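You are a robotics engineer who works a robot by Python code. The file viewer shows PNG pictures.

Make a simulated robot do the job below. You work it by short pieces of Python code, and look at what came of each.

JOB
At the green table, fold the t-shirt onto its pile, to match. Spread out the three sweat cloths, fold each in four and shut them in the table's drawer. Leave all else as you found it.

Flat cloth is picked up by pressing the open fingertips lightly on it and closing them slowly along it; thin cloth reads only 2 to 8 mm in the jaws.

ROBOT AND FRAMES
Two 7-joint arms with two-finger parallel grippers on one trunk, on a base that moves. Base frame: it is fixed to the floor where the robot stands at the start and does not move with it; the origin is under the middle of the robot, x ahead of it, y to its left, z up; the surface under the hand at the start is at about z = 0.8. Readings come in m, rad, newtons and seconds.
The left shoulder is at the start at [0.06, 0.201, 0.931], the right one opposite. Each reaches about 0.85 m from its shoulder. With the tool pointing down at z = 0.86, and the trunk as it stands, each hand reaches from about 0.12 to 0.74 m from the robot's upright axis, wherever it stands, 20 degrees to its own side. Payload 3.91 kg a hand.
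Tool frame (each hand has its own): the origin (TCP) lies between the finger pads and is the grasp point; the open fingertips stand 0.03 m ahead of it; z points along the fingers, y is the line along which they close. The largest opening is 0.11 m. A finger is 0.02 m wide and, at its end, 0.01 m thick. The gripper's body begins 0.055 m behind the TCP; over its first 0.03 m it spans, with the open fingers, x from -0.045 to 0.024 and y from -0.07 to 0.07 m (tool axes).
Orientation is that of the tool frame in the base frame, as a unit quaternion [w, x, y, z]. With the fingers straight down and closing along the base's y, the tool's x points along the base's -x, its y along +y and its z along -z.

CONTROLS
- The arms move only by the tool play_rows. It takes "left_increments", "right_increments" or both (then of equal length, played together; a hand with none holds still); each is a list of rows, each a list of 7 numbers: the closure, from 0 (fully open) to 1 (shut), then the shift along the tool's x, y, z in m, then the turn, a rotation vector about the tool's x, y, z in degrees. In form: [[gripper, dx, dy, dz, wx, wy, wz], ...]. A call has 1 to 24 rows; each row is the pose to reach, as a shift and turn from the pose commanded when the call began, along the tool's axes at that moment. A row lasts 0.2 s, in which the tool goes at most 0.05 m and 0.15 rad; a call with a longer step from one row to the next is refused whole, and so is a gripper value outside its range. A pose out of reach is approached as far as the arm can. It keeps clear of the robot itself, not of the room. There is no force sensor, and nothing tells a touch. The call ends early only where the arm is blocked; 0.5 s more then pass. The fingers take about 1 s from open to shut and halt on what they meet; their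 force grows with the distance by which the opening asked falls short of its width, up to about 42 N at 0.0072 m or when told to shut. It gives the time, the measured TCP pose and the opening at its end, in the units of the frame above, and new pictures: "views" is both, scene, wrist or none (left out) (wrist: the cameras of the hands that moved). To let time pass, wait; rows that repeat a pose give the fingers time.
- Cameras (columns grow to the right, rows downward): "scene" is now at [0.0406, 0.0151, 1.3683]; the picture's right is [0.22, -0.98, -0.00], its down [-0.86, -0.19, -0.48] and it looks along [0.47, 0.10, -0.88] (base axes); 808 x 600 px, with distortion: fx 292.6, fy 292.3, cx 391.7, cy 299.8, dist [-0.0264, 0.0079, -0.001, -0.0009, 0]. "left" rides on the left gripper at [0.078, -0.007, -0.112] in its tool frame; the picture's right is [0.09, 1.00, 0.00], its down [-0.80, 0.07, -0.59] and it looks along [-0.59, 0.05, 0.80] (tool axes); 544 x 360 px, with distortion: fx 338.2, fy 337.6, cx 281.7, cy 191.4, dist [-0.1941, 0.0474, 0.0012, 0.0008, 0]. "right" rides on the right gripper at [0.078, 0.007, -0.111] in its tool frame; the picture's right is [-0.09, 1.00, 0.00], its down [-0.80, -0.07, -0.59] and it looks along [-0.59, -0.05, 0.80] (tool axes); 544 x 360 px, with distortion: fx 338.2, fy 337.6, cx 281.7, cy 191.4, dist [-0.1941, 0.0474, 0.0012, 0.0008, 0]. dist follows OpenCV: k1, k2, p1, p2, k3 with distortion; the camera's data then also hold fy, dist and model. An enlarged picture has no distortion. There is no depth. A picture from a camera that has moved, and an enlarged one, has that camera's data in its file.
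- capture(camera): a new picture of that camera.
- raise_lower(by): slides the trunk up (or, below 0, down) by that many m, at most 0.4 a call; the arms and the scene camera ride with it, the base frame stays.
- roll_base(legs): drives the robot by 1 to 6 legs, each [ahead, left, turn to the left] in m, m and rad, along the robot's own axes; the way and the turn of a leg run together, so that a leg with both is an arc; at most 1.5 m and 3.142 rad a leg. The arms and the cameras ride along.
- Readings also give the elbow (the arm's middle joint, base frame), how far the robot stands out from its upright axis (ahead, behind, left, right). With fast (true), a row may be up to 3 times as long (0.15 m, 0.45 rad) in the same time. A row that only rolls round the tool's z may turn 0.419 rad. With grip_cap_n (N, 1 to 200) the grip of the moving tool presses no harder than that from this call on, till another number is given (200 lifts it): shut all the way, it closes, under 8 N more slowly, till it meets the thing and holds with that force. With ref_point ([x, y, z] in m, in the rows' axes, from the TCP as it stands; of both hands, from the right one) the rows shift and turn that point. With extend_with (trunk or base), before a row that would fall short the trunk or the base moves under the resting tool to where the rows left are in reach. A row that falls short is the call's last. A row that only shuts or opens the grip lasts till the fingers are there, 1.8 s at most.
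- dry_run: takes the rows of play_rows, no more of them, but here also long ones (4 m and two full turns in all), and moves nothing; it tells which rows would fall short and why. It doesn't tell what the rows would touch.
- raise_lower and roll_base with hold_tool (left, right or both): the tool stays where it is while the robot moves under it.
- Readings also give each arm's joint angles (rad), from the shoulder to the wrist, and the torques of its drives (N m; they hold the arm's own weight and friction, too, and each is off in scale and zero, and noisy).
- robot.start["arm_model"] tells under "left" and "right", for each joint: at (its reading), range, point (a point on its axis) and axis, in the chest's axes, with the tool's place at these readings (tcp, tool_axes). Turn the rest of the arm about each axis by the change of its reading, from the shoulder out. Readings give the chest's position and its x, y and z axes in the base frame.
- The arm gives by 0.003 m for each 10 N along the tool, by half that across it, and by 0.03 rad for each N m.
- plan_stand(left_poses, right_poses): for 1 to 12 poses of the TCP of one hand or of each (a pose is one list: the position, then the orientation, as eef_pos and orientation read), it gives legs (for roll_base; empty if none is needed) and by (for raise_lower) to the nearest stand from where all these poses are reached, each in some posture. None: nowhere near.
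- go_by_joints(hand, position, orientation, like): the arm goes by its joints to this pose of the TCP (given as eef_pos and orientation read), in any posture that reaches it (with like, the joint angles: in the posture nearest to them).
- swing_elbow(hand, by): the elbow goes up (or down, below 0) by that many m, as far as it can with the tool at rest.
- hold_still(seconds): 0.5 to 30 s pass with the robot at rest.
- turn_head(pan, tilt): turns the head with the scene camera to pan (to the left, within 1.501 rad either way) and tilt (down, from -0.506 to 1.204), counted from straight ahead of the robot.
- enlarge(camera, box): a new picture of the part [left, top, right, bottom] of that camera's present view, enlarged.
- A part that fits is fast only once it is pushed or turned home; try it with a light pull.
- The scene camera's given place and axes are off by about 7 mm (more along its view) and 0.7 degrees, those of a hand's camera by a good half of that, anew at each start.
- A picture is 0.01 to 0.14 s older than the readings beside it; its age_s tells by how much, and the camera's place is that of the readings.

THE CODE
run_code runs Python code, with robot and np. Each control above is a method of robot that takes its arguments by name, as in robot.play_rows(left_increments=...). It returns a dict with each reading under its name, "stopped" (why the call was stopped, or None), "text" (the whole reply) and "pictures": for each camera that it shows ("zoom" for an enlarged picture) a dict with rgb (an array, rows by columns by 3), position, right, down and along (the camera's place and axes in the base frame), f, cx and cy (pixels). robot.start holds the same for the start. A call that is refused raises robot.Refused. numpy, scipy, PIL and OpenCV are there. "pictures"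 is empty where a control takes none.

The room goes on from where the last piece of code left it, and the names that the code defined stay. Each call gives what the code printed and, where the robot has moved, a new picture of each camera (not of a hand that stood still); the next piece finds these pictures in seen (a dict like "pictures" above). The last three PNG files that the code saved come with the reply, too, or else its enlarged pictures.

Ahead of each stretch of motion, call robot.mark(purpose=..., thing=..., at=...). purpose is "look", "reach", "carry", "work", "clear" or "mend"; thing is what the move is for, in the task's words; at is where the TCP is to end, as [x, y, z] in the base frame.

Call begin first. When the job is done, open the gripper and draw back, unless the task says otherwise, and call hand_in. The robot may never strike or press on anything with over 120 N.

Request:
begin()

```text
The code runs in /workdir/runs/start0.
clock: 0.0
left_eef_pos: [0.487, 0.2086, 0.8585]
left_orientation: [0.0, 0.0, 1.0, 0.0]
left_opening: 0.11
left_joint angles: [-0.122, 0.504, -0.042, 1.634, -0.379, 1.065, 0.281]
left_joint torques: [-4.62, -13.25, 2.04, -7.69, 0.09, 0.19, -0.16]
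left_elbow: [0.222, 0.284, 1.216]
right_eef_pos: [0.5632, -0.2068, 0.9108]
right_orientation: [0.0, -0.001, 1.0, -0.002]
right_opening: 0.11
right_joint angles: [-0.211, 0.66, -0.159, 1.213, -0.264, 1.312, 0.154]
right_joint torques: [-5.21, -14.04, 1.54, -5.76, 0.02, -0.07, -0.03]
right_elbow: [0.263, -0.252, 1.197]
trunk travel left (down, up): [-0.375, 0.215]
robot x, y, heading: [-0.0007, -0.0002, -0.001]
stands out: [0.61, 0.29, 0.35, 0.31]
chest position: [0.0021, 0.0001, 0.9308]
chest axes: [[1.0, 0.0, -0.0023], [0.0, 1.0, -0.0001], [0.0023, 0.0001, 1.0]]
head pan, tilt: [0.218, 1.068]
at 0 s; pictures: scene, right, left
```

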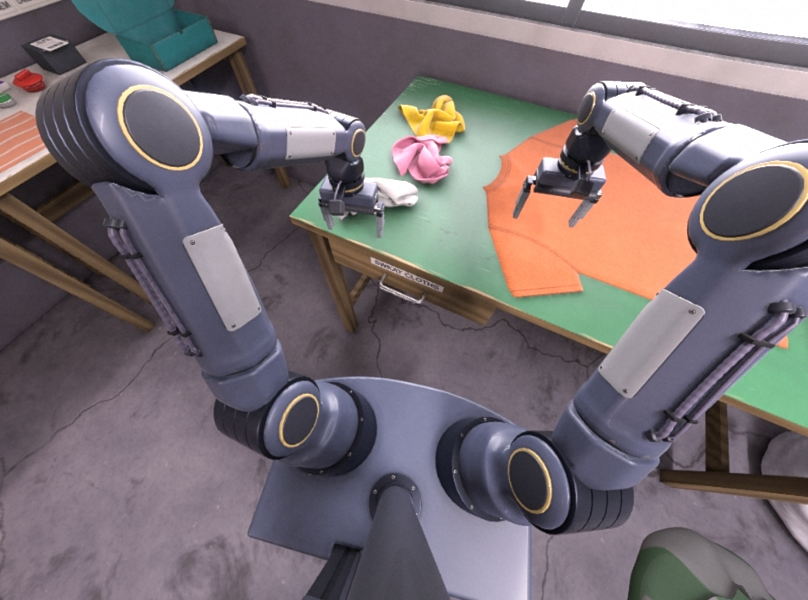

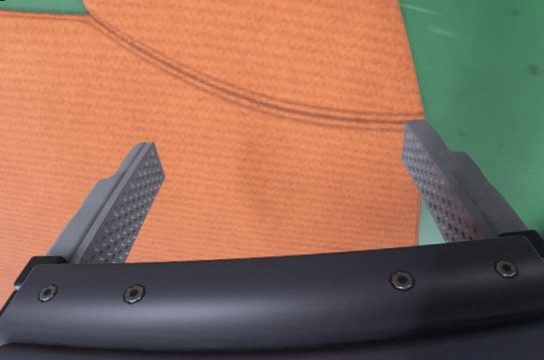

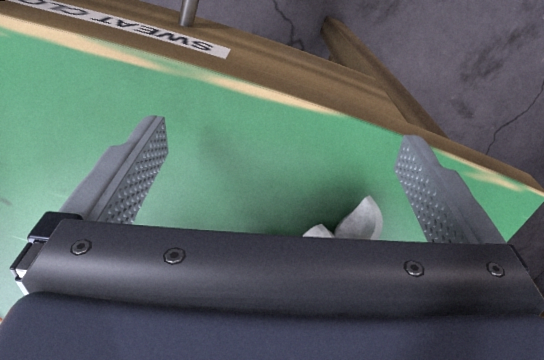

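```python
import json, os
print(robot.start.keys())
for k,v in robot.start.items():
    if k not in ('pictures','text'): print(k, v)
for k,p in robot.start['pictures'].items():
    print(k, {a:(b if a!='rgb' else b.shape) for a,b in p.items()})
print([m for m in dir(robot) if not m.startswith('_')])
print(os.getcwd(), os.listdir('.'))
```

```text
dict_keys(['stopped', 'text', 'clock', 'left_eef_pos', 'left_orientation', 'left_opening', 'left_joint angles', 'left_joint torques', 'left_elbow', 'right_eef_pos', 'right_orientation', 'right_opening', 'right_joint angles', 'right_joint torques', 'right_elbow', 'trunk travel left (down, up)', 'robot x, y, heading', 'stands out', 'chest position', 'chest axes', 'head pan, tilt', 'pictures', 'arm_model'])
stopped None
clock 0.0
left_eef_pos [0.487, 0.2086, 0.8585]
left_orientation [0.0, 0.0, 1.0, 0.0]
left_opening 0.11
left_joint angles [-0.122, 0.504, -0.042, 1.634, -0.379, 1.065, 0.281]
left_joint torques [-4.62, -13.25, 2.04, -7.69, 0.09, 0.19, -0.16]
left_elbow [0.222, 0.284, 1.216]
right_eef_pos [0.5632, -0.2068, 0.9108]
right_orientation [0.0, -0.001, 1.0, -0.002]
right_opening 0.11
right_joint angles [-0.211, 0.66, -0.159, 1.213, -0.264, 1.312, 0.154]
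right_joint torques [-5.21, -14.04, 1.54, -5.76, 0.02, -0.07, -0.03]
right_elbow [0.263, -0.252, 1.197]
trunk travel left (down, up) [-0.375, 0.215]
robot x, y, heading [-0.0007, -0.0002, -0.001]
stands out [0.61, 0.29, 0.35, 0.31]
chest position [0.0021, 0.0001, 0.9308]
chest axes [[1.0, 0.0, -0.0023], [0.0, 1.0, -0.0001], [0.0023, 0.0001, 1.0]]
head pan, tilt [0.218, 1.068]
arm_model {'left': {'at': [-0.12235, 0.50457, -0.04136, 1.63398, -0.37821, 1.06413, 0.28065], 'range': [[-2.25147, 2.25147], [-1.46608, 2.05949], [-2.56563, 2.56563], [0.03491, 2.6529], [-2.86234, 2.86234], [-2.00713, 2.00713], [-3.00197, 3.00197]], 'point': [[0.0582, 0.1462, -0.1508], [0.0579, 0.2013, 0.0004], [0.1064, 0.2262, 0.0859], [0.2194, 0.2841, 0.2855], [0.3035, 0.2599, 0.2374], [0.4822, 0.2085, 0.1352], [0.4825, 0.2085, 0.0652]], 'axis': [[-0.0021, 0.3428, 0.9394], [0.1227, 0.9324, -0.34], [-0.478, -0.2447, -0.8436], [0.0866, 0.9426, -0.3225], [-0.8422, 0.2422, 0.4817], [0.277, 0.9609, 0.0012], [-0.0042, 0.0, 1.0]], 'slides': [False, False, False, False, False, False, False], 'tcp': [0.4831, 0.2085, -0.0698], 'tool_axes': [[-1.0, 0.0001, -0.0042], [0.0001, 1.0, 0.0], [0.0042, 0.0, -1.0]]}, 'right': {'at': [-0.21031, 0.65939, -0.15952, 1.21335, -0.26372, 1.31161, 0.15359], 'range': [[-2.25147, 2.25147], [-1.46608, 2.05949], [-2.56563, 2.56563], [0.03491, 2.6529], [-2.86234, 2.86234], [-2.00713, 2.00713], [-3.00197, 3.00197]], 'point': [[0.0582, -0.1463, -0.1508], [0.0579, -0.2015, 0.0003], [0.1185, -0.2168, 0.0802], [0.2598, -0.2525, 0.2666], [0.3553, -0.2377, 0.2413], [0.5581, -0.2063, 0.1878], [0.5584, -0.2065, 0.1178]], 'axis': [[0.0021, 0.343, -0.9394], [-0.2095, 0.9186, 0.3349], [0.5974, -0.1509, 0.7876], [-0.0839, 0.965, 0.2485], [0.9562, 0.1482, -0.2526], [-0.1541, 0.988, -0.0039], [0.0043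, -0.0033, -1.0]], 'slides': [False, False, False, False, False, False, False], 'tcp': [0.559, -0.2069, -0.0172], 'tool_axes': [[-1.0, -0.0012, -0.0043], [-0.0012, 1.0, -0.0033], [0.0043, -0.0033, -1.0]]}}
scene {'position': array([0.0406, 0.0151, 1.3683]), 'right': array([ 2.173e-01, -9.761e-01, -4.000e-04]), 'down': array([-0.8567, -0.1905, -0.4794]), 'along': array([ 0.4679,  0.1045, -0.8776]), 'f': 292.6, 'cx': 391.7, 'cy': 299.8, 'fy': 292.3, 'dist': array([-0.0264,  0.0079, -0.001 , -0.0009,  0.    ]), 'model': 'radial', 'age_s': 0.036, 'rgb': (600, 808, 3)}
right {'position': array([ 0.4849, -0.1997,  1.0217]), 'right': array([ 0.0873,  0.9962, -0.0027]), 'down': array([ 0.8011, -0.0686,  0.5946]), 'along': array([ 0.5922, -0.054 , -0.8041]), 'f': 338.2, 'cx': 281.7, 'cy': 191.4, 'fy': 337.6, 'dist': array([-0.1941,  0.0474,  0.0012,  0.0008,  0.    ]), 'model': 'radial', 'age_s': 0.025, 'rgb': (360, 544, 3)}
left {'position': array([0.4086, 0.2018, 0.9704]), 'right': array([-8.760e-02,  9.961e-01,  5.000e-04]), 'down': array([0.8011, 0.0702, 0.5944]), 'along': array([ 0.5922,  0.0524, -0.8042]), 'f': 338.2, 'cx': 281.7, 'cy': 191.4, 'fy': 337.6, 'dist': array([-0.1941,  0.0474,  0.0012,  0.0008,  0.    ]), 'model': 'radial', 'age_s': 0.036, 'rgb': (360, 544, 3)}
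['Refused', 'start']
/workdir/runs/start0 ['now.json', '.link', '.new', '.mark', '.shown', 'printed.txt', 'pics']
at 0 s; pictures: none, as the robot has not moved
```

```python
import cv2
from PIL import Image, ImageDraw
from scipy.spatial.transform import Rotation as Rot, Slerp
np.set_printoptions(precision=4, suppress=True, linewidth=160)
def Kof(p): return np.array([[p['f'],0,p['cx']],[0,p.get('fy',p['f']),p['cy']],[0,0,1.]])
def Dof(p):
    d=p.get('dist',None)
    return np.zeros(5) if d is None else np.array(d,float)
def Rof(p): return np.array([p['right'],p['down'],p['along']],float)
def ray(p,uv):
    uv=np.array(uv,float).reshape(-1,1,2)
    n=cv2.undistortPointsIter(uv,Kof(p),Dof(p),None,None,(cv2.TERM_CRITERIA_COUNT|cv2.TERM_CRITERIA_EPS,50,1e-9)).reshape(-1,2)
    d=np.c_[n,np.ones(len(n))]@Rof(p)
    return d/np.linalg.norm(d,axis=1,keepdims=True)
def onz(p,uv,z):
    d=ray(p,uv); o=np.array(p['position'])
    t=(z-o[2])/d[:,2]
    r=o+d*t[:,None]
    return r[0] if np.ndim(uv)==1 else r
def proj(p,P):
    P=np.array(P,float); one=P.ndim==1
    c=(P.reshape(-1,3)-p['position'])@Rof(p).T
    uv,_=cv2.projectPoints(c,np.zeros(3),np.zeros(3),Kof(p),Dof(p))
    uv=uv.reshape(-1,2)
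    return uv[0] if one else uv
def tri(obs):
    A=np.zeros((3,3));b=np.zeros(3)
    for p,uv in obs:
        d=ray(p,uv)[0];M=np.eye(3)-np.outer(d,d);A+=M;b+=M@p['position']
    X=np.linalg.solve(A,b)
    return X,[float(np.linalg.norm(proj(p,X)-uv)) for p,uv in obs]
def save(img,name,s=1):
    im=Image.fromarray(np.ascontiguousarray(img))
    if s!=1: im=im.resize((int(im.width*s),int(im.height*s)),Image.LANCZOS)
    im.save(name)
P0=robot.start['pictures']
robot.mark(purpose='look',thing='green table, t-shirt and its pile',at=[0.563,-0.207,0.911])
r=robot.turn_head(pan=-0.65,tilt=0.8)
P1=r['pictures']['scene']
print(r['text'])
```

```text
clock: 1.6
left_eef_pos: [0.4869, 0.2084, 0.8588]
left_orientation: [-0.001, 0.0, 1.0, 0.0]
left_opening: 0.11
left_joint angles: [-0.122, 0.504, -0.042, 1.634, -0.377, 1.066, 0.281]
left_joint torques: [-4.53, -13.17, 1.82, -7.67, 0.09, 0.18, -0.17]
left_elbow: [0.222, 0.284, 1.216]
right_eef_pos: [0.5632, -0.207, 0.911]
right_orientation: [-0.001, -0.001, 1.0, -0.002]
right_opening: 0.11
right_joint angles: [-0.209, 0.66, -0.159, 1.211, -0.264, 1.314, 0.154]
right_joint torques: [-5.35, -13.91, 2.1, -5.82, 0.05, -0.03, -0.09]
right_elbow: [0.263, -0.252, 1.197]
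trunk travel left (down, up): [-0.375, 0.215]
robot x, y, heading: [-0.0007, -0.0002, -0.001]
stands out: [0.61, 0.29, 0.35, 0.31]
chest position: [0.0021, 0.0, 0.9308]
chest axes: [[1.0, 0.0, -0.0023], [0.0, 1.0, 0.0], [0.0023, 0.0, 1.0]]
head pan, tilt: [-0.649, 0.799]
at 2 s; pictures: scene
```

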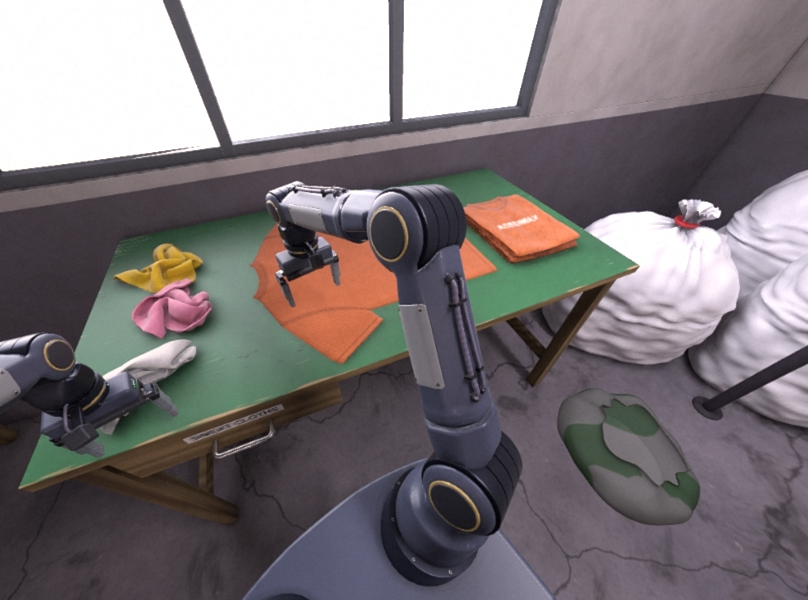

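```python
Z1=robot.enlarge(camera='scene',box=[440,170,620,290])['pictures']['zoom']
Z2=robot.enlarge(camera='scene',box=[220,190,520,380])['pictures']['zoom']
Z3=robot.enlarge(camera='scene',box=[60,220,360,480])['pictures']['zoom']
print({a:(b if a!='rgb' else b.shape) for a,b in Z1.items()})
for n,uv in dict(fl=(20,488),fr=(638,267),br=(487,169),bl=(119,240)).items():
    print(n,onz(P1,uv,0.8))
print(onz(P0['scene'],(290,216),0.8),onz(P0['scene'],(419,77),0.8))
```

```text
{'position': array([ 0.0419, -0.0522,  1.3893]), 'right': array([-0.6053, -0.796 ,  0.0014]), 'down': array([-0.5722,  0.4339, -0.696 ]), 'along': array([ 0.5534, -0.4221, -0.7181]), 'f': 1283.4, 'cx': -212.1, 'cy': 612.2, 'age_s': 0.013, 'rgb': (603, 808, 3)}
fl [0.5217 0.3946 0.8   ]
fr [ 0.134  -1.1174  0.8   ]
br [ 0.9348 -1.3336  0.8   ]
bl [1.3163 0.1948 0.8   ]
[0.5312 0.3991 0.8   ] [1.3252 0.1925 0.8   ]
at 2 s; pictures: 004_zoom.png, 005_zoom.png, 006_zoom.png
```

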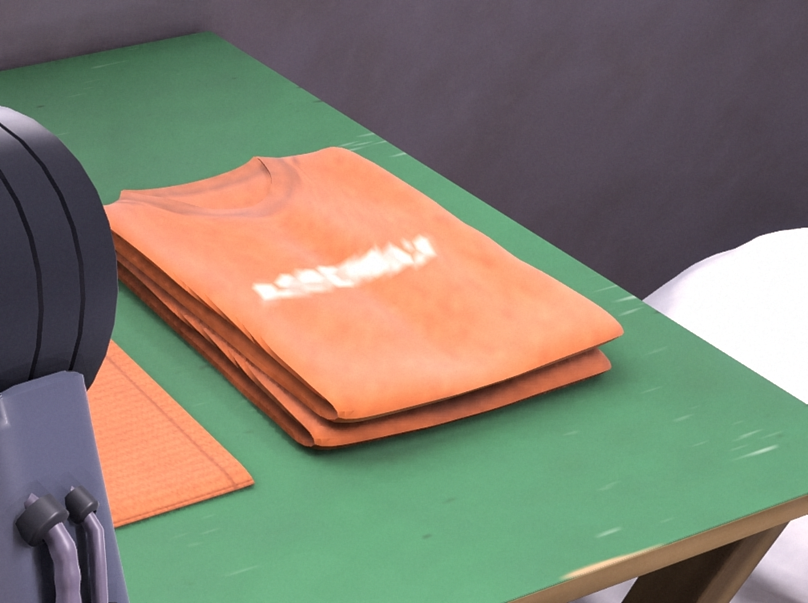

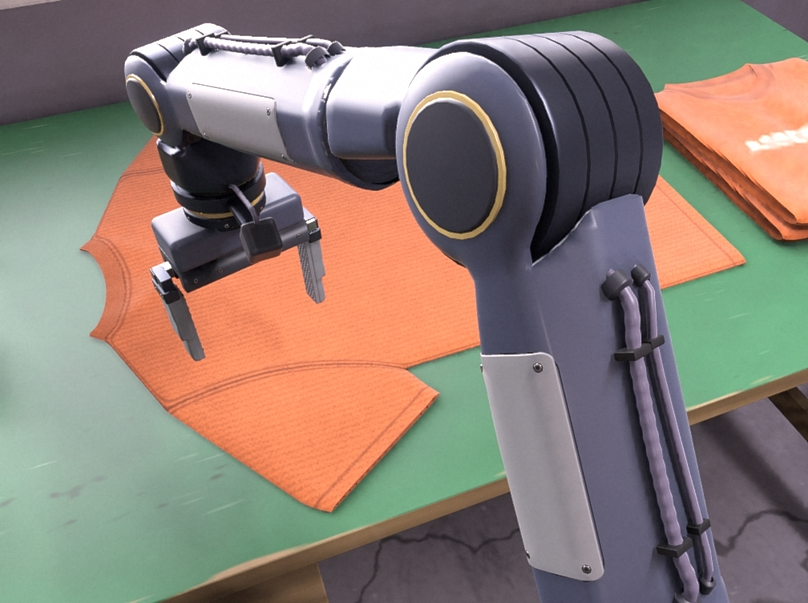

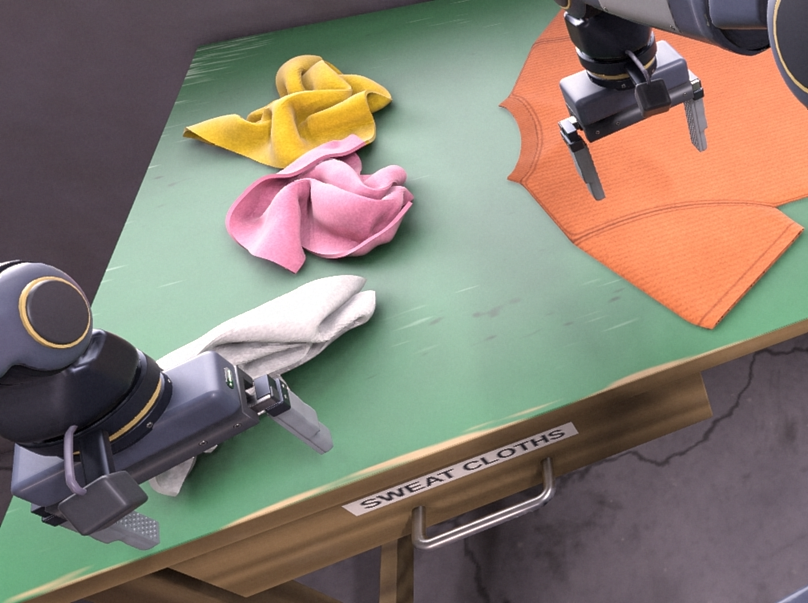

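```python
c=robot.capture(camera='right')['pictures']['right']; R0=c
save(R0['rgb'],'r0.png',2)
print(tri([(R0,(87,13)),(Z2,(407,368))]))
print(tri([(R0,(423,119)),(Z2,(167,410))]))
L0=robot.capture(camera='left')['pictures']['left']
print(tri([(L0,(231,48)),(Z3,(342,507))]))
print(tri([(L0,(225,59)),(Z3,(355,517))]))
ang=np.arctan2(-1.1174-0.3946,0.134-0.5217); print(np.degrees(ang))
def ortho(p,O,U,V,ur,vr,z,res=0.002):
    us=np.arange(ur[0],ur[1],res); vs=np.arange(vr[1],vr[0],-res)
    uu,vv=np.meshgrid(us,vs)
    P=np.stack([O[0]+uu*U[0]+vv*V[0],O[1]+uu*U[1]+vv*V[1],np.full_like(uu,z)],-1).reshape(-1,3)
    c=(P-p['position'])@Rof(p).T
    ok=c[:,2]>0.01
    x=c[:,0]/c[:,2];y=c[:,1]/c[:,2];r2=x*x+y*y;d=Dof(p)
    k=1+d[0]*r2+d[1]*r2*r2+d[4]*r2**3
    xd=x*k+2*d[2]*x*y+d[3]*(r2+2*x*x);yd=y*k+d[2]*(r2+2*y*y)+2*d[3]*x*y
    K=Kof(p)
    mx=np.where(ok&(r2<6),K[0,0]*xd+K[0,2],-10).reshape(uu.shape).astype(np.float32)
    my=np.where(ok&(r2<6),K[1,1]*yd+K[1,2],-10).reshape(uu.shape).astype(np.float32)
    return cv2.remap(p['rgb'],mx,my,cv2.INTER_CUBIC)
def grid(img,ur,vr,res,step=0.1):
    im=Image.fromarray(img.copy());d=ImageDraw.Draw(im,'RGBA')
    for u in np.arange(np.ceil(ur[0]/step-1e-6)*step,ur[1],step):
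        x=(u-ur[0])/res;d.line([(x,0),(x,im.height)],fill=(0,0,255,70));d.text((x+2,2),'%.2f'%u,fill=(255,255,0,255))
    for v in np.arange(np.ceil(vr[0]/step-1e-6)*step,vr[1],step):
        y=(vr[1]-v)/res;d.line([(0,y),(im.width,y)],fill=(0,0,255,70));d.text((2,y+1),'%.2f'%v,fill=(255,255,0,255))
    return np.array(im)
O=np.array([0.5217,0.3946]);U=np.array([np.cos(ang),np.sin(ang)]);V=np.array([-U[1],U[0]])
ur=(-0.1,1.7);vr=(-0.2,0.95)
save(grid(ortho(P1,O,U,V,ur,vr,0.8,0.0015),ur,vr,0.0015),'o1.png')
save(grid(ortho(P0['scene'],O,U,V,ur,vr,0.8,0.0015),ur,vr,0.0015),'o0.png')
```

```text
(array([ 0.494 , -0.3261,  0.8061]), [2.287204617343111, 1.430296474569508])
(array([ 0.584 , -0.1127,  0.8129]), [2.005476322301963, 1.484778178875381])
(array([0.463 , 0.1705, 0.7572]), [9.571924075435849, 7.9264122971662605])
(array([0.4717, 0.1681, 0.7292]), [2.4471214955944895, 2.199929722065698])
-104.38166810105726
at 2 s; pictures: r0.png, o1.png, o0.png
```

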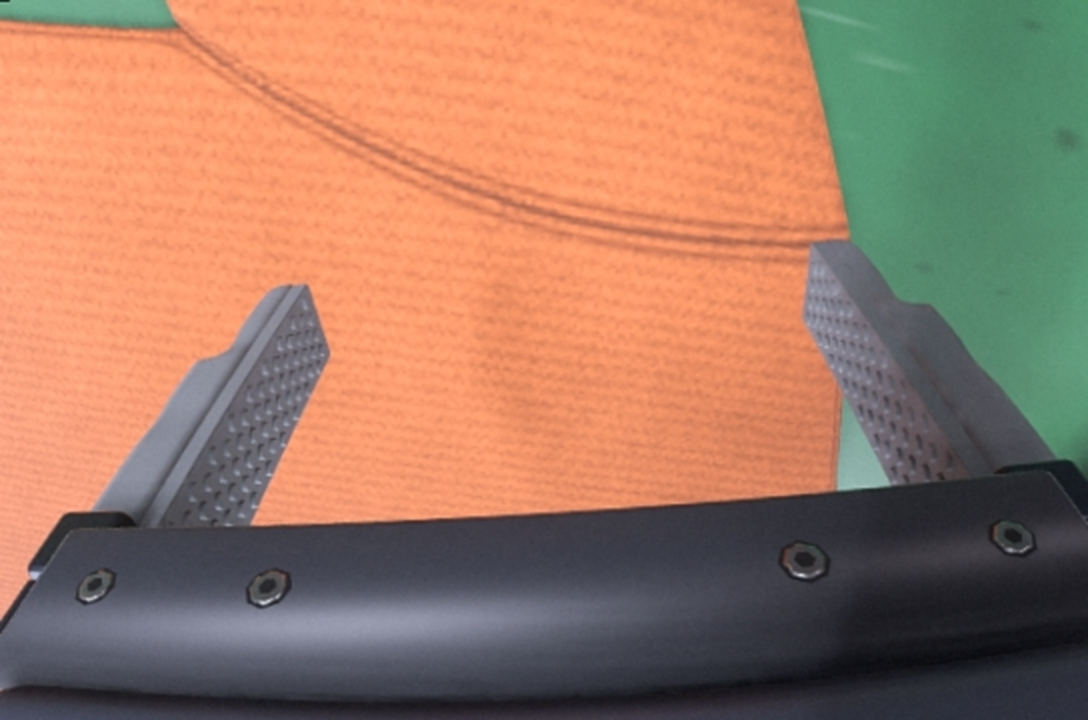

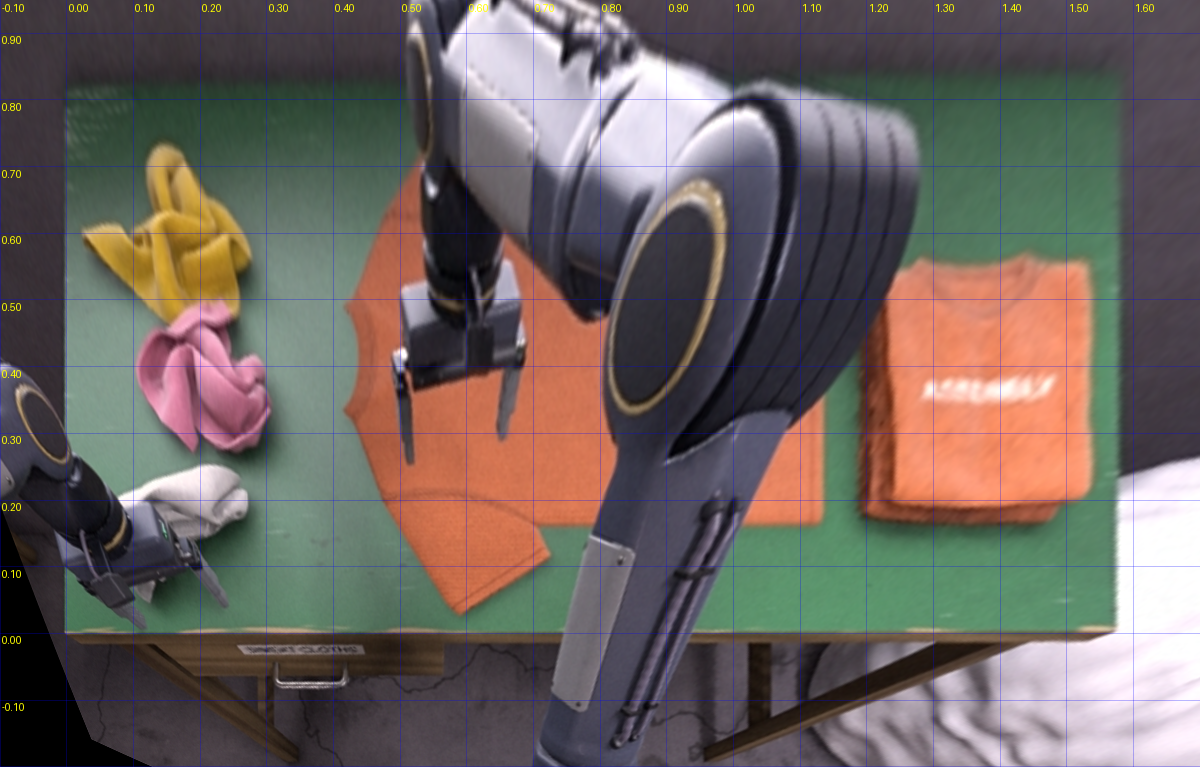

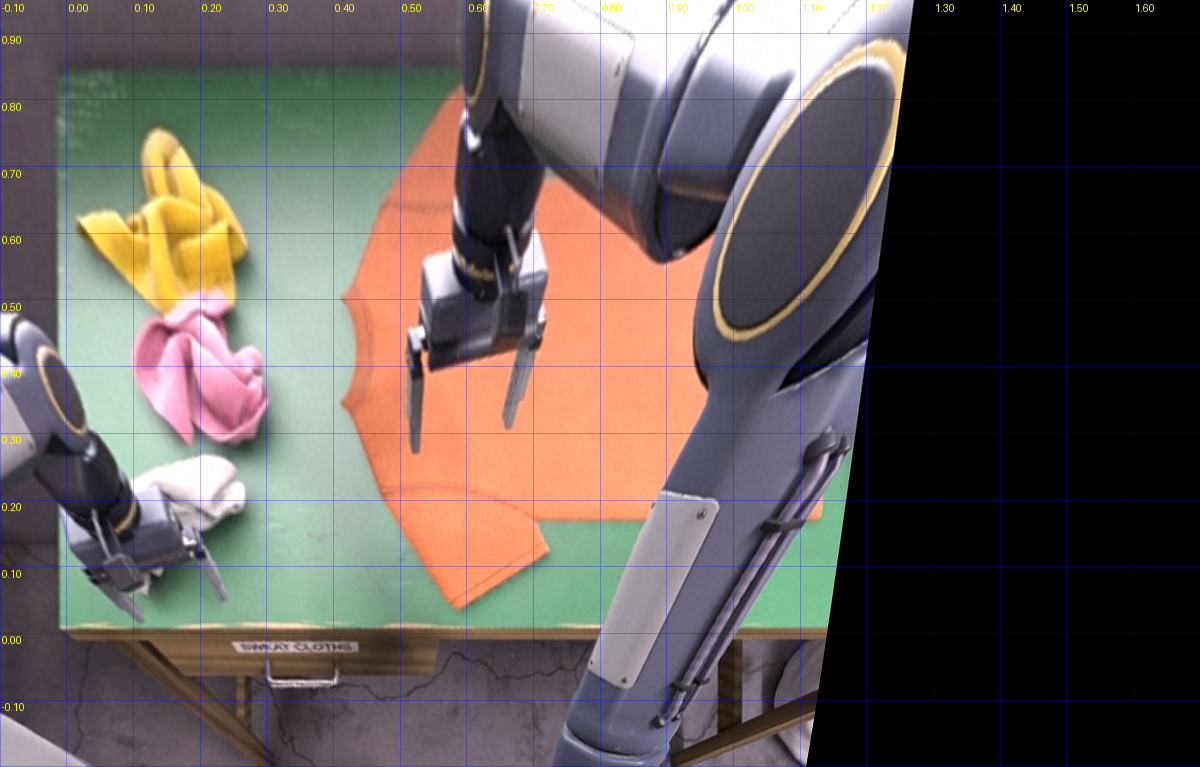

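```python
ur=(-0.6,2.4);vr=(-1.4,0.9)
save(grid(ortho(P1,O,U,V,ur,vr,0.0,0.003),ur,vr,0.003,0.2),'f1.png')
save(grid(ortho(P0['scene'],O,U,V,ur,vr,0.0,0.003),ur,vr,0.003,0.2),'f0.png')
Z4=robot.enlarge(camera='scene',box=[480,250,808,560])['pictures']['zoom']
save(Z4['rgb'],'z4.png')
```

```text
at 2 s; pictures: f1.png, f0.png, z4.png
```

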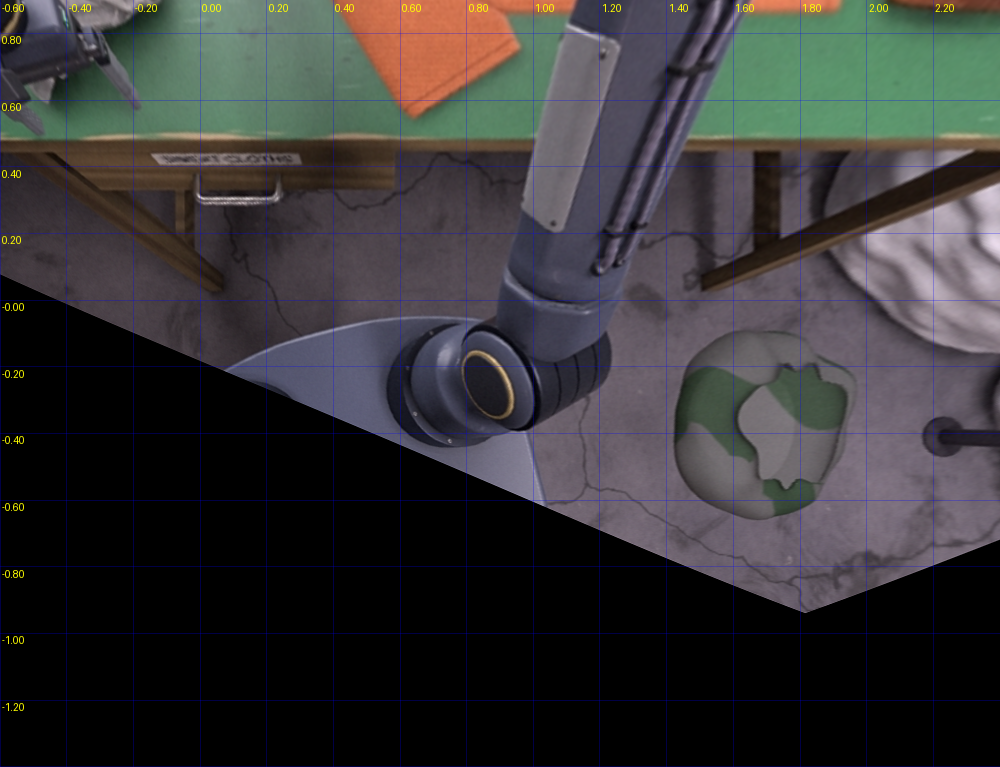

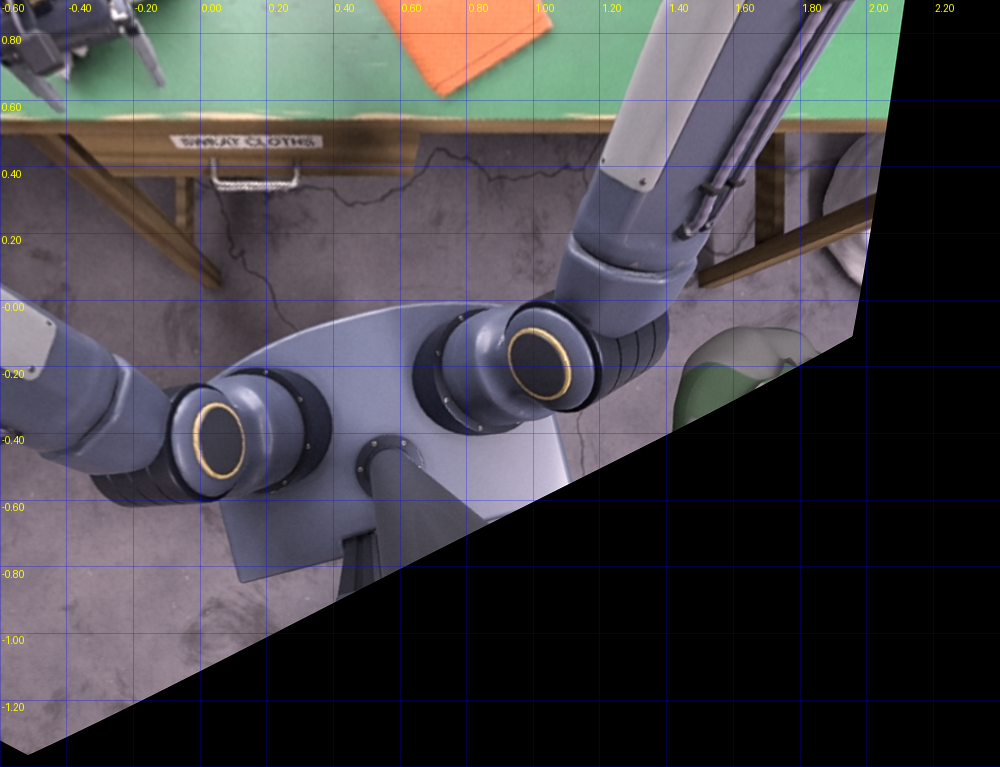

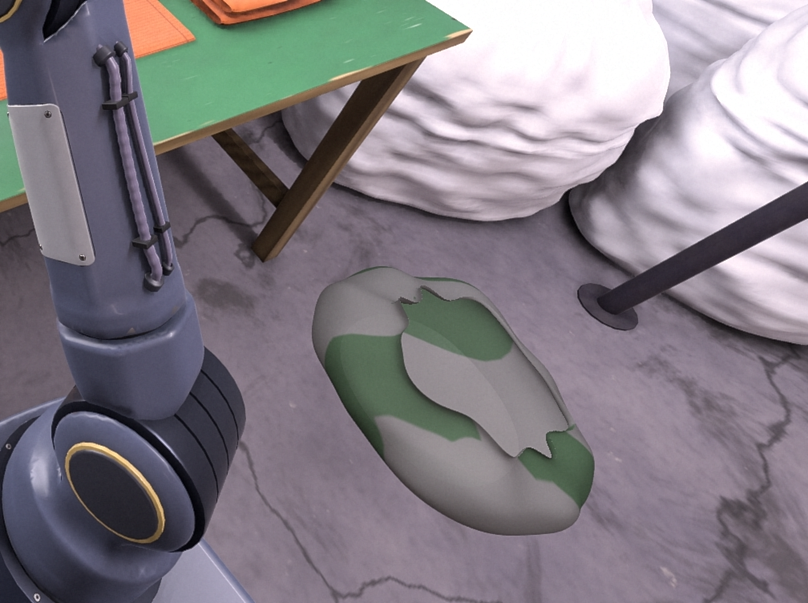

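```python
lib = r'''
import numpy as np, cv2
from scipy.spatial.transform import Rotation as Rot, Slerp
class TF: pass
T=TF(); T.O=np.array([0.5217,0.3946,0.0]); T.ang=np.radians(-104.38); T.z=0.806
def RT(): return Rot.from_euler('z',T.ang)
def t2w(p): return RT().apply(np.array(p,float))+T.O
def w2t(p): return RT().inv().apply(np.array(p,float)-T.O)
RDOWN=Rot.from_matrix(np.array([[0,-1,0],[-1,0,0],[0,0,-1.]]).T)
def ori(yaw=0,tilt=0,tdir=90):
    # table-frame orientation: yaw about vertical, then fingers lean by tilt toward table direction tdir (0=+u, 90=+v)
    a=np.radians(tdir); ax=np.array([np.sin(a),-np.cos(a),0])
    return Rot.from_rotvec(ax*np.radians(tilt))*Rot.from_euler('z',yaw,degrees=True)*RDOWN
def q2R(q): return Rot.from_quat([q[1],q[2],q[3],q[0]])
def R2q(R): q=R.as_quat(); return [float(q[3]),float(q[0]),float(q[1]),float(q[2])]
S=TF(); S.last=None; S.cmd={}; S.g={'left':0.0,'right':0.0}
def meas(h,r=None):
    r=r or S.last
    return w2t(r[h+'_eef_pos']), RT().inv()*q2R(r[h+'_orientation'])
def sync(r=None,hands=('left','right')):
    if r is not None: S.last=r
    for h in hands: S.cmd[h]=meas(h)
def gw(w): return float(np.clip(1-w/0.11,0,1))
def tip(p,R):
    # TCP for a fingertip centre at p
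    return np.array(p,float)-R.apply([0,0,0.03])
def rows_of(h,poses):
    p0,R0=S.cmd[h]; out=[]
    for p,R,g in poses:
        d=R0.inv().apply(np.array(p)-p0); w=(R0.inv()*R).as_rotvec(degrees=True)
        out.append([float(np.clip(g,0,1))]+[float(x) for x in d]+[float(x) for x in w])
    return out
def status(r=None):
    r=r or S.last
    for h in ('left','right'):
        p,R=meas(h,r); c,Rc=S.cmd[h]
        print(h,'tcp',p,'err mm',np.round((p-c)*1000,1),'deg %.1f'%np.degrees((Rc.inv()*R).magnitude()),'open',r[h+'_opening'],'q',np.round(r[h+'_joint angles'],2),'tau',r[h+'_joint torques'][:6])
    x,y,a=r['robot x, y, heading']
    print('base uv',w2t([x,y,0])[:2],'hdg %.1f'%np.degrees(a-T.ang-np.pi/2),'chest z',r['chest position'][2],'t',r['clock'],'stopped',r['stopped'])
def play(left=None,right=None,views='none',**kw):
    P={h:x for h,x in (('left',left),('right',right)) if x is not None}
    n=len(next(iter(P.values())))
    k=int(np.ceil(n/24)); cuts=[round(i*n/k) for i in range(k+1)]
    for a,b in zip(cuts[:-1],cuts[1:]):
        args={h+'_increments':rows_of(h,P[h][a:b]) for h in P}
        r=robot.play_rows(views=views if b==n else 'none',**args,**kw); S.last=r
        for h in P: S.cmd[h]=(np.array(P[h][b-1][0],float),P[h][b-1][1]); S.g[h]=P[h][b-1][2]
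        if r['stopped']:
            print('STOPPED',r['text']); status(); sync(r,tuple(P)); raise RuntimeError('stopped')
    return r
def dry(left=None,right=None):
    P={h:x for h,x in (('left',left),('right',right)) if x is not None}
    n=len(next(iter(P.values())))
    idx=np.unique(np.round(np.linspace(0,n-1,min(n,24))).astype(int))
    r=robot.dry_run(**{h+'_increments':rows_of(h,[P[h][i] for i in idx]) for h in P})
    print(r['text']); return r
def path(keys,step=0.04,rstep=0.13,smooth=True,nmin=1,start=None):
    # keys: {hand:[(p,R,g),...]} of equal lengths; smooth curve from the commanded pose through the keys
    from scipy.interpolate import PchipInterpolator
    K={h:[(start[h] if start else (S.cmd[h][0],S.cmd[h][1],S.g[h]))]+list(k) for h,k in keys.items()}
    m=len(next(iter(K.values())))
    seg=np.array([max(max(np.linalg.norm(np.array(k[i+1][0])-np.array(k[i][0]))/step,(k[i][1].inv()*k[i+1][1]).magnitude()/rstep,0.05) for k in K.values()) for i in range(m-1)])
    t=np.r_[0,np.cumsum(seg)]
    F={}
    for h,k in K.items():
        ps=np.array([x[0] for x in k],float)
        f=PchipInterpolator(t,ps) if smooth and m>2 else (lambda s,ps=ps:np.stack([np.interp(s,t,ps[:,j]) for j in range(3)],-1))
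        F[h]=(f,Slerp(t,Rot.concatenate([x[1] for x in k])),np.array([x[2] for x in k]))
    s=np.linspace(0,t[-1],400); c=np.zeros(399)
    for f,sl,g in F.values():
        Rs=sl(s); c=np.maximum(c,np.maximum(np.linalg.norm(np.diff(f(s),axis=0),axis=1)/step,(Rs[:-1].inv()*Rs[1:]).magnitude()/rstep))
    c=np.r_[0,np.cumsum(c+1e-9)]; n=max(nmin,int(np.ceil(c[-1]-1e-6)))
    ss=np.clip(np.interp(np.arange(1,n+1)/n*c[-1],c,s),0,t[-1])
    return {h:[(f(x),sl(x),float(np.interp(x,t,g))) for x in ss] for h,(f,sl,g) in F.items()}
def ends(P): return {h:x[-1] for h,x in P.items()}
def cat(*Ps): return {h:sum([P[h] for P in Ps],[]) for h in Ps[0]}
def mark(purpose,thing,at): robot.mark(purpose=purpose,thing=thing,at=[float(x) for x in t2w(at)])
def base_leg(u,v,hdg=0):
    x,y,a=S.last['robot x, y, heading']; g=t2w([u,v,0]); da=T.ang+np.pi/2+np.radians(hdg)-a
    d=Rot.from_euler('z',-a).apply([g[0]-x,g[1]-y,0])[:2]
    if abs(da)>1e-4:
        A=np.array([[np.sin(da),-(1-np.cos(da))],[1-np.cos(da),np.sin(da)]])/da
        d=np.linalg.solve(A,d)
    return [float(d[0]),float(d[1]),float(da)]
# arm model
AM=robot.start['arm_model']
def fk(h,q):
    m=AM[h]; R=np.eye(3); t=np.zeros(3); pts=[]; axs=[]
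    for i in range(7):
        p=R@np.array(m['point'][i])+t; a=R@np.array(m['axis'][i]); a/=np.linalg.norm(a)
        pts.append(p); axs.append(a)
        Ri=Rot.from_rotvec(a*(q[i]-m['at'][i])).as_matrix()
        R=Ri@R; t=Ri@(t-p)+p
    return R@np.array(m['tcp'])+t, R@np.array(m['tool_axes']).T, np.array(pts), np.array(axs)
def ik(h,p,R,q0,it=60):
    q=np.array(q0,float); rg=np.array(AM[h]['range']); lo=rg[:,0]+0.05; hi=rg[:,1]-0.05; lo[3]=0.2
    for _ in range(it):
        x,Rx,pts,axs=fk(h,q)
        e=np.r_[p-x,0.3*Rot.from_matrix(R@Rx.T).as_rotvec()]
        if np.linalg.norm(e)<3e-4: break
        J=np.r_[np.cross(axs,x-pts).T,0.3*axs.T]
        dq=J.T@np.linalg.solve(J@J.T+1e-4*np.eye(6),e)
        fr=((q<=lo+1e-6)&(dq<0))|((q>=hi-1e-6)&(dq>0))
        if fr.any():
            J[:,fr]=0; dq=J.T@np.linalg.solve(J@J.T+1e-4*np.eye(6),e)
        q=np.clip(q+dq*min(1,0.3/max(np.abs(dq).max(),1e-9)),lo,hi)
    return q,np.linalg.norm(e)
def sim(P,base=None,cz=None,q0=None,every=3):
    x,y,a=S.last['robot x, y, heading']
    if base is None: b=w2t([x,y,0]); base=(b[0],b[1],np.degrees(a-T.ang-np.pi/2))
    cz=cz or S.last['chest position'][2]
    Rb=Rot.from_euler('z',90+base[2],degrees=True); o=np.array([base[0],base[1],cz]); out={}
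    for h,ps in P.items():
        q=(q0 or {}).get(h,S.last[h+'_joint angles'])
        for i,(p,R,g) in enumerate(ps):
            q,e=ik(h,Rb.inv().apply(p-o),(Rb.inv()*R).as_matrix(),q)
            if e>0.002 or (every and (i%every==0 or i==len(ps)-1)): print(h,i,np.round(p,3),np.round(q,2),'elbow',np.round(Rb.apply(fk(h,q)[2][3])+o,2),'' if e<0.002 else 'SHORT %.3f'%e)
        out[h]=q
    return out
'''
open('lib.py','w').write(lib); exec(lib)
sync(r); status()
print(ori(0,30,90).apply([0,0,1]), ori(0,30,0).apply([0,0,1]))
for z in (0.70,0.74,0.78):
    print(z,[onz(P0['scene'],uv,z)[:2] for uv in [(350,377),(400,383),(450,394),(500,415),(249,536),(529,530),(397,497)]])
    print('   ',[onz(P1,uv,z)[:2] for uv in [(243,598),(300,535),(370,482),(425,459),(553,598)]])
Z5=robot.enlarge(camera='scene',box=[200,420,620,600])['pictures']['zoom']
```

```text
left tcp [0.189  0.0125 0.8588] err mm [0. 0. 0.] deg 0.0 open 0.11 q [-0.12  0.5  -0.04  1.63 -0.38  1.07  0.28] tau [-4.53, -13.17, 1.82, -7.67, 0.09, 0.18]
right tcp [0.5724 0.1896 0.911 ] err mm [0. 0. 0.] deg 0.0 open 0.11 q [-0.21  0.66 -0.16  1.21 -0.26  1.31  0.15] tau [-5.35, -13.91, 2.1, -5.82, 0.05, -0.03]
base uv [ 0.5122 -0.408 ] hdg 14.3 chest z 0.9308 t 1.6 stopped None
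[ 0.     0.5   -0.866] [ 0.5    0.    -0.866]
0.7 [array([0.1803, 0.1438]), array([0.1918, 0.0298]), array([ 0.1919, -0.0837]), array([ 0.1709, -0.195 ]), array([-0.1411,  0.2418]), array([-0.0212, -0.2582]), array([-0.0223, -0.0093])]
    [array([0.1703, 0.1595]), array([0.1902, 0.0475]), array([ 0.1836, -0.1054]), array([ 0.1478, -0.2245]), array([-0.1434, -0.2517])]
0.74 [array([0.1719, 0.1361]), array([0.1827, 0.0289]), array([ 0.1829, -0.0778]), array([ 0.1631, -0.1825]), array([-0.1302,  0.2282]), array([-0.0175, -0.2418]), array([-0.0185, -0.0078])]
    [array([0.1628, 0.1472]), array([0.1816, 0.0418]), array([ 0.1754, -0.1023]), array([ 0.1417, -0.2145]), array([-0.1327, -0.2401])]
0.78 [array([0.1635, 0.1284]), array([0.1737, 0.028 ]), array([ 0.1738, -0.0719]), array([ 0.1553, -0.1699]), array([-0.1193,  0.2147]), array([-0.0138, -0.2255]), array([-0.0148, -0.0064])]
    [array([0.1554, 0.1349]), array([0.173, 0.036]), array([ 0.1672, -0.0992]), array([ 0.1355, -0.2045]), array([-0.1219, -0.2285])]
at 2 s; pictures: 010_zoom.png
```

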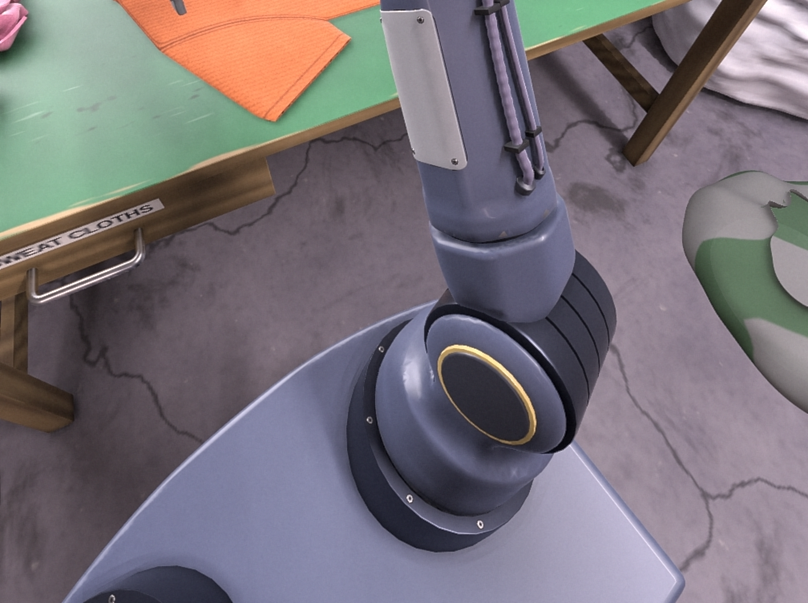

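```python
leg=base_leg(0.83,-0.41,0); print(leg)
mark('reach','t-shirt',[0.62,0.08,0.93])
r=robot.raise_lower(by=0.07); sync(r)
r=robot.roll_base(legs=[leg]); sync(r); status()
P2=r['pictures']['scene']
Z6=robot.enlarge(camera='scene',box=[330,170,500,300])['pictures']['zoom']
```

```text
[-0.041730936519352606, -0.31592135506993657, -0.24997834643678452]
left tcp [0.6166 0.0754 0.9284] err mm [0. 0. 0.] deg 0.0 open 0.11 q [-0.12  0.5  -0.04  1.63 -0.38  1.06  0.28] tau [-4.68, -13.76, 2.0, -7.53, 0.1, 0.15]
right tcp [1.0319 0.1508 0.9805] err mm [0. 0. 0.] deg 0.0 open 0.11 q [-0.21  0.66 -0.17  1.21 -0.26  1.31  0.15] tau [-5.44, -14.3, 1.48, -5.69, 0.06, -0.07]
base uv [ 0.8261 -0.4123] hdg -0.1 chest z 1.0007 t 5.4 stopped None
at 5 s; pictures: scene, right, left, 013_zoom.png
```

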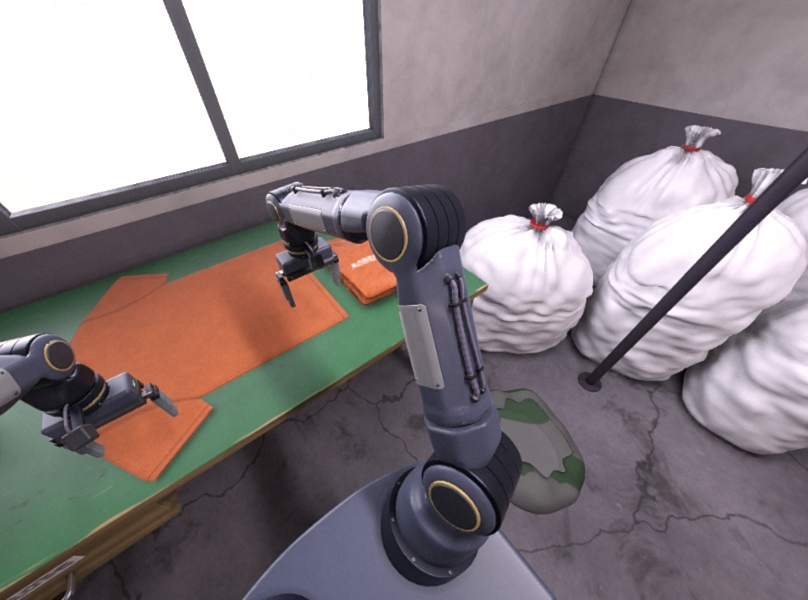

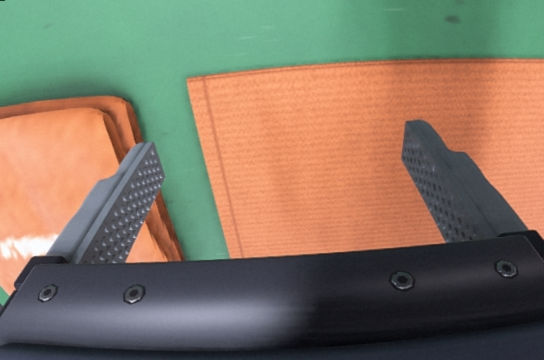

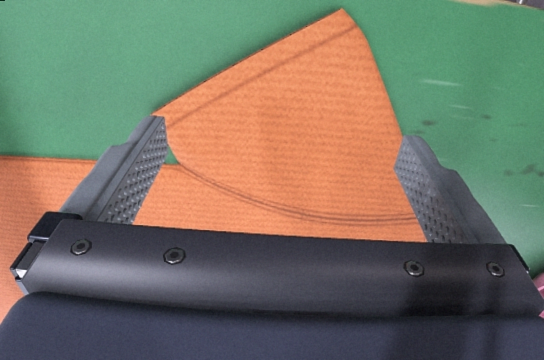

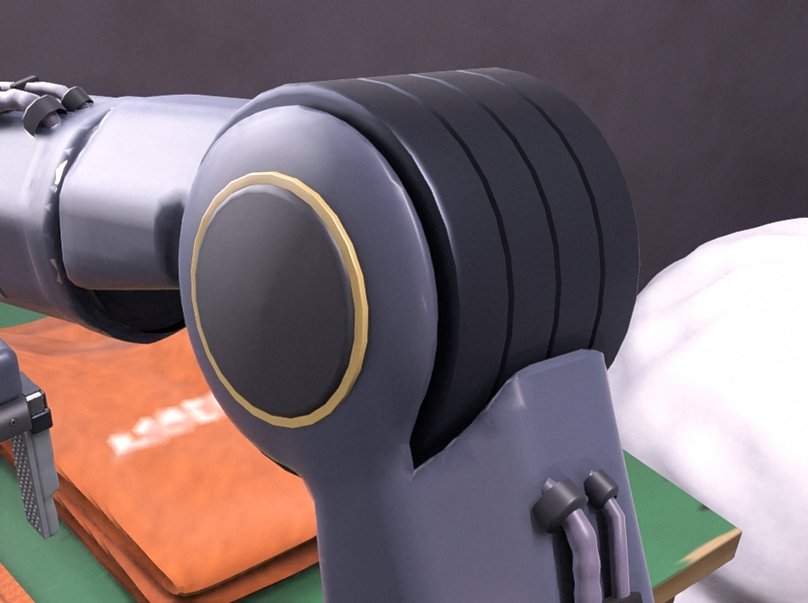

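```python
R1=seen['right'];L1=seen['left']
mark('look','t-shirt',meas('right')[0])
r=robot.turn_head(pan=0.0,tilt=0.85); S.last=r
P3=r['pictures']['scene']
def zoom(box,cam='scene'): return robot.enlarge(camera=cam,box=[int(b) for b in box])['pictures']['zoom']
def zoomat(pt,half=40,p=None,cam='scene'):
    p=p or robot.capture(camera=cam)['pictures'][cam]
    c=proj(p,t2w(pt)); H,W=p['rgb'].shape[:2]; hy=half*H/W
    c=np.clip(c,[half,hy],[W-half,H-hy])
    return zoom([c[0]-half,c[1]-hy,c[0]+half,c[1]+hy],cam)
def top(p,ur,vr,name,z=None,res=None,step=0.05,pts=None):
    res=res or max((ur[1]-ur[0])/1100,(vr[1]-vr[0])/900)
    Uu=RT().apply([1,0,0]);Vv=RT().apply([0,1,0])
    im=ortho(p,T.O,Uu,Vv,ur,vr,T.z if z is None else z,res)
    if step: im=grid(im,ur,vr,res,step)
    if pts is not None:
        for q in pts: cv2.circle(im,(int((q[0]-ur[0])/res),int((vr[1]-q[1])/res)),4,(255,0,255),1)
    if name: save(im,name)
    return im
def tz(p,uv,z=None):
    w=onz(p,uv,T.z if z is None else z); return w2t(w)
top(P3,(0.3,1.6),(-0.05,0.9),'t3.png',step=0.1)
save(R1['rgb'],'r1.png',2); save(L1['rgb'],'l1.png',2)
```

```text
at 7 s; pictures: scene, t3.png, r1.png, l1.png
```

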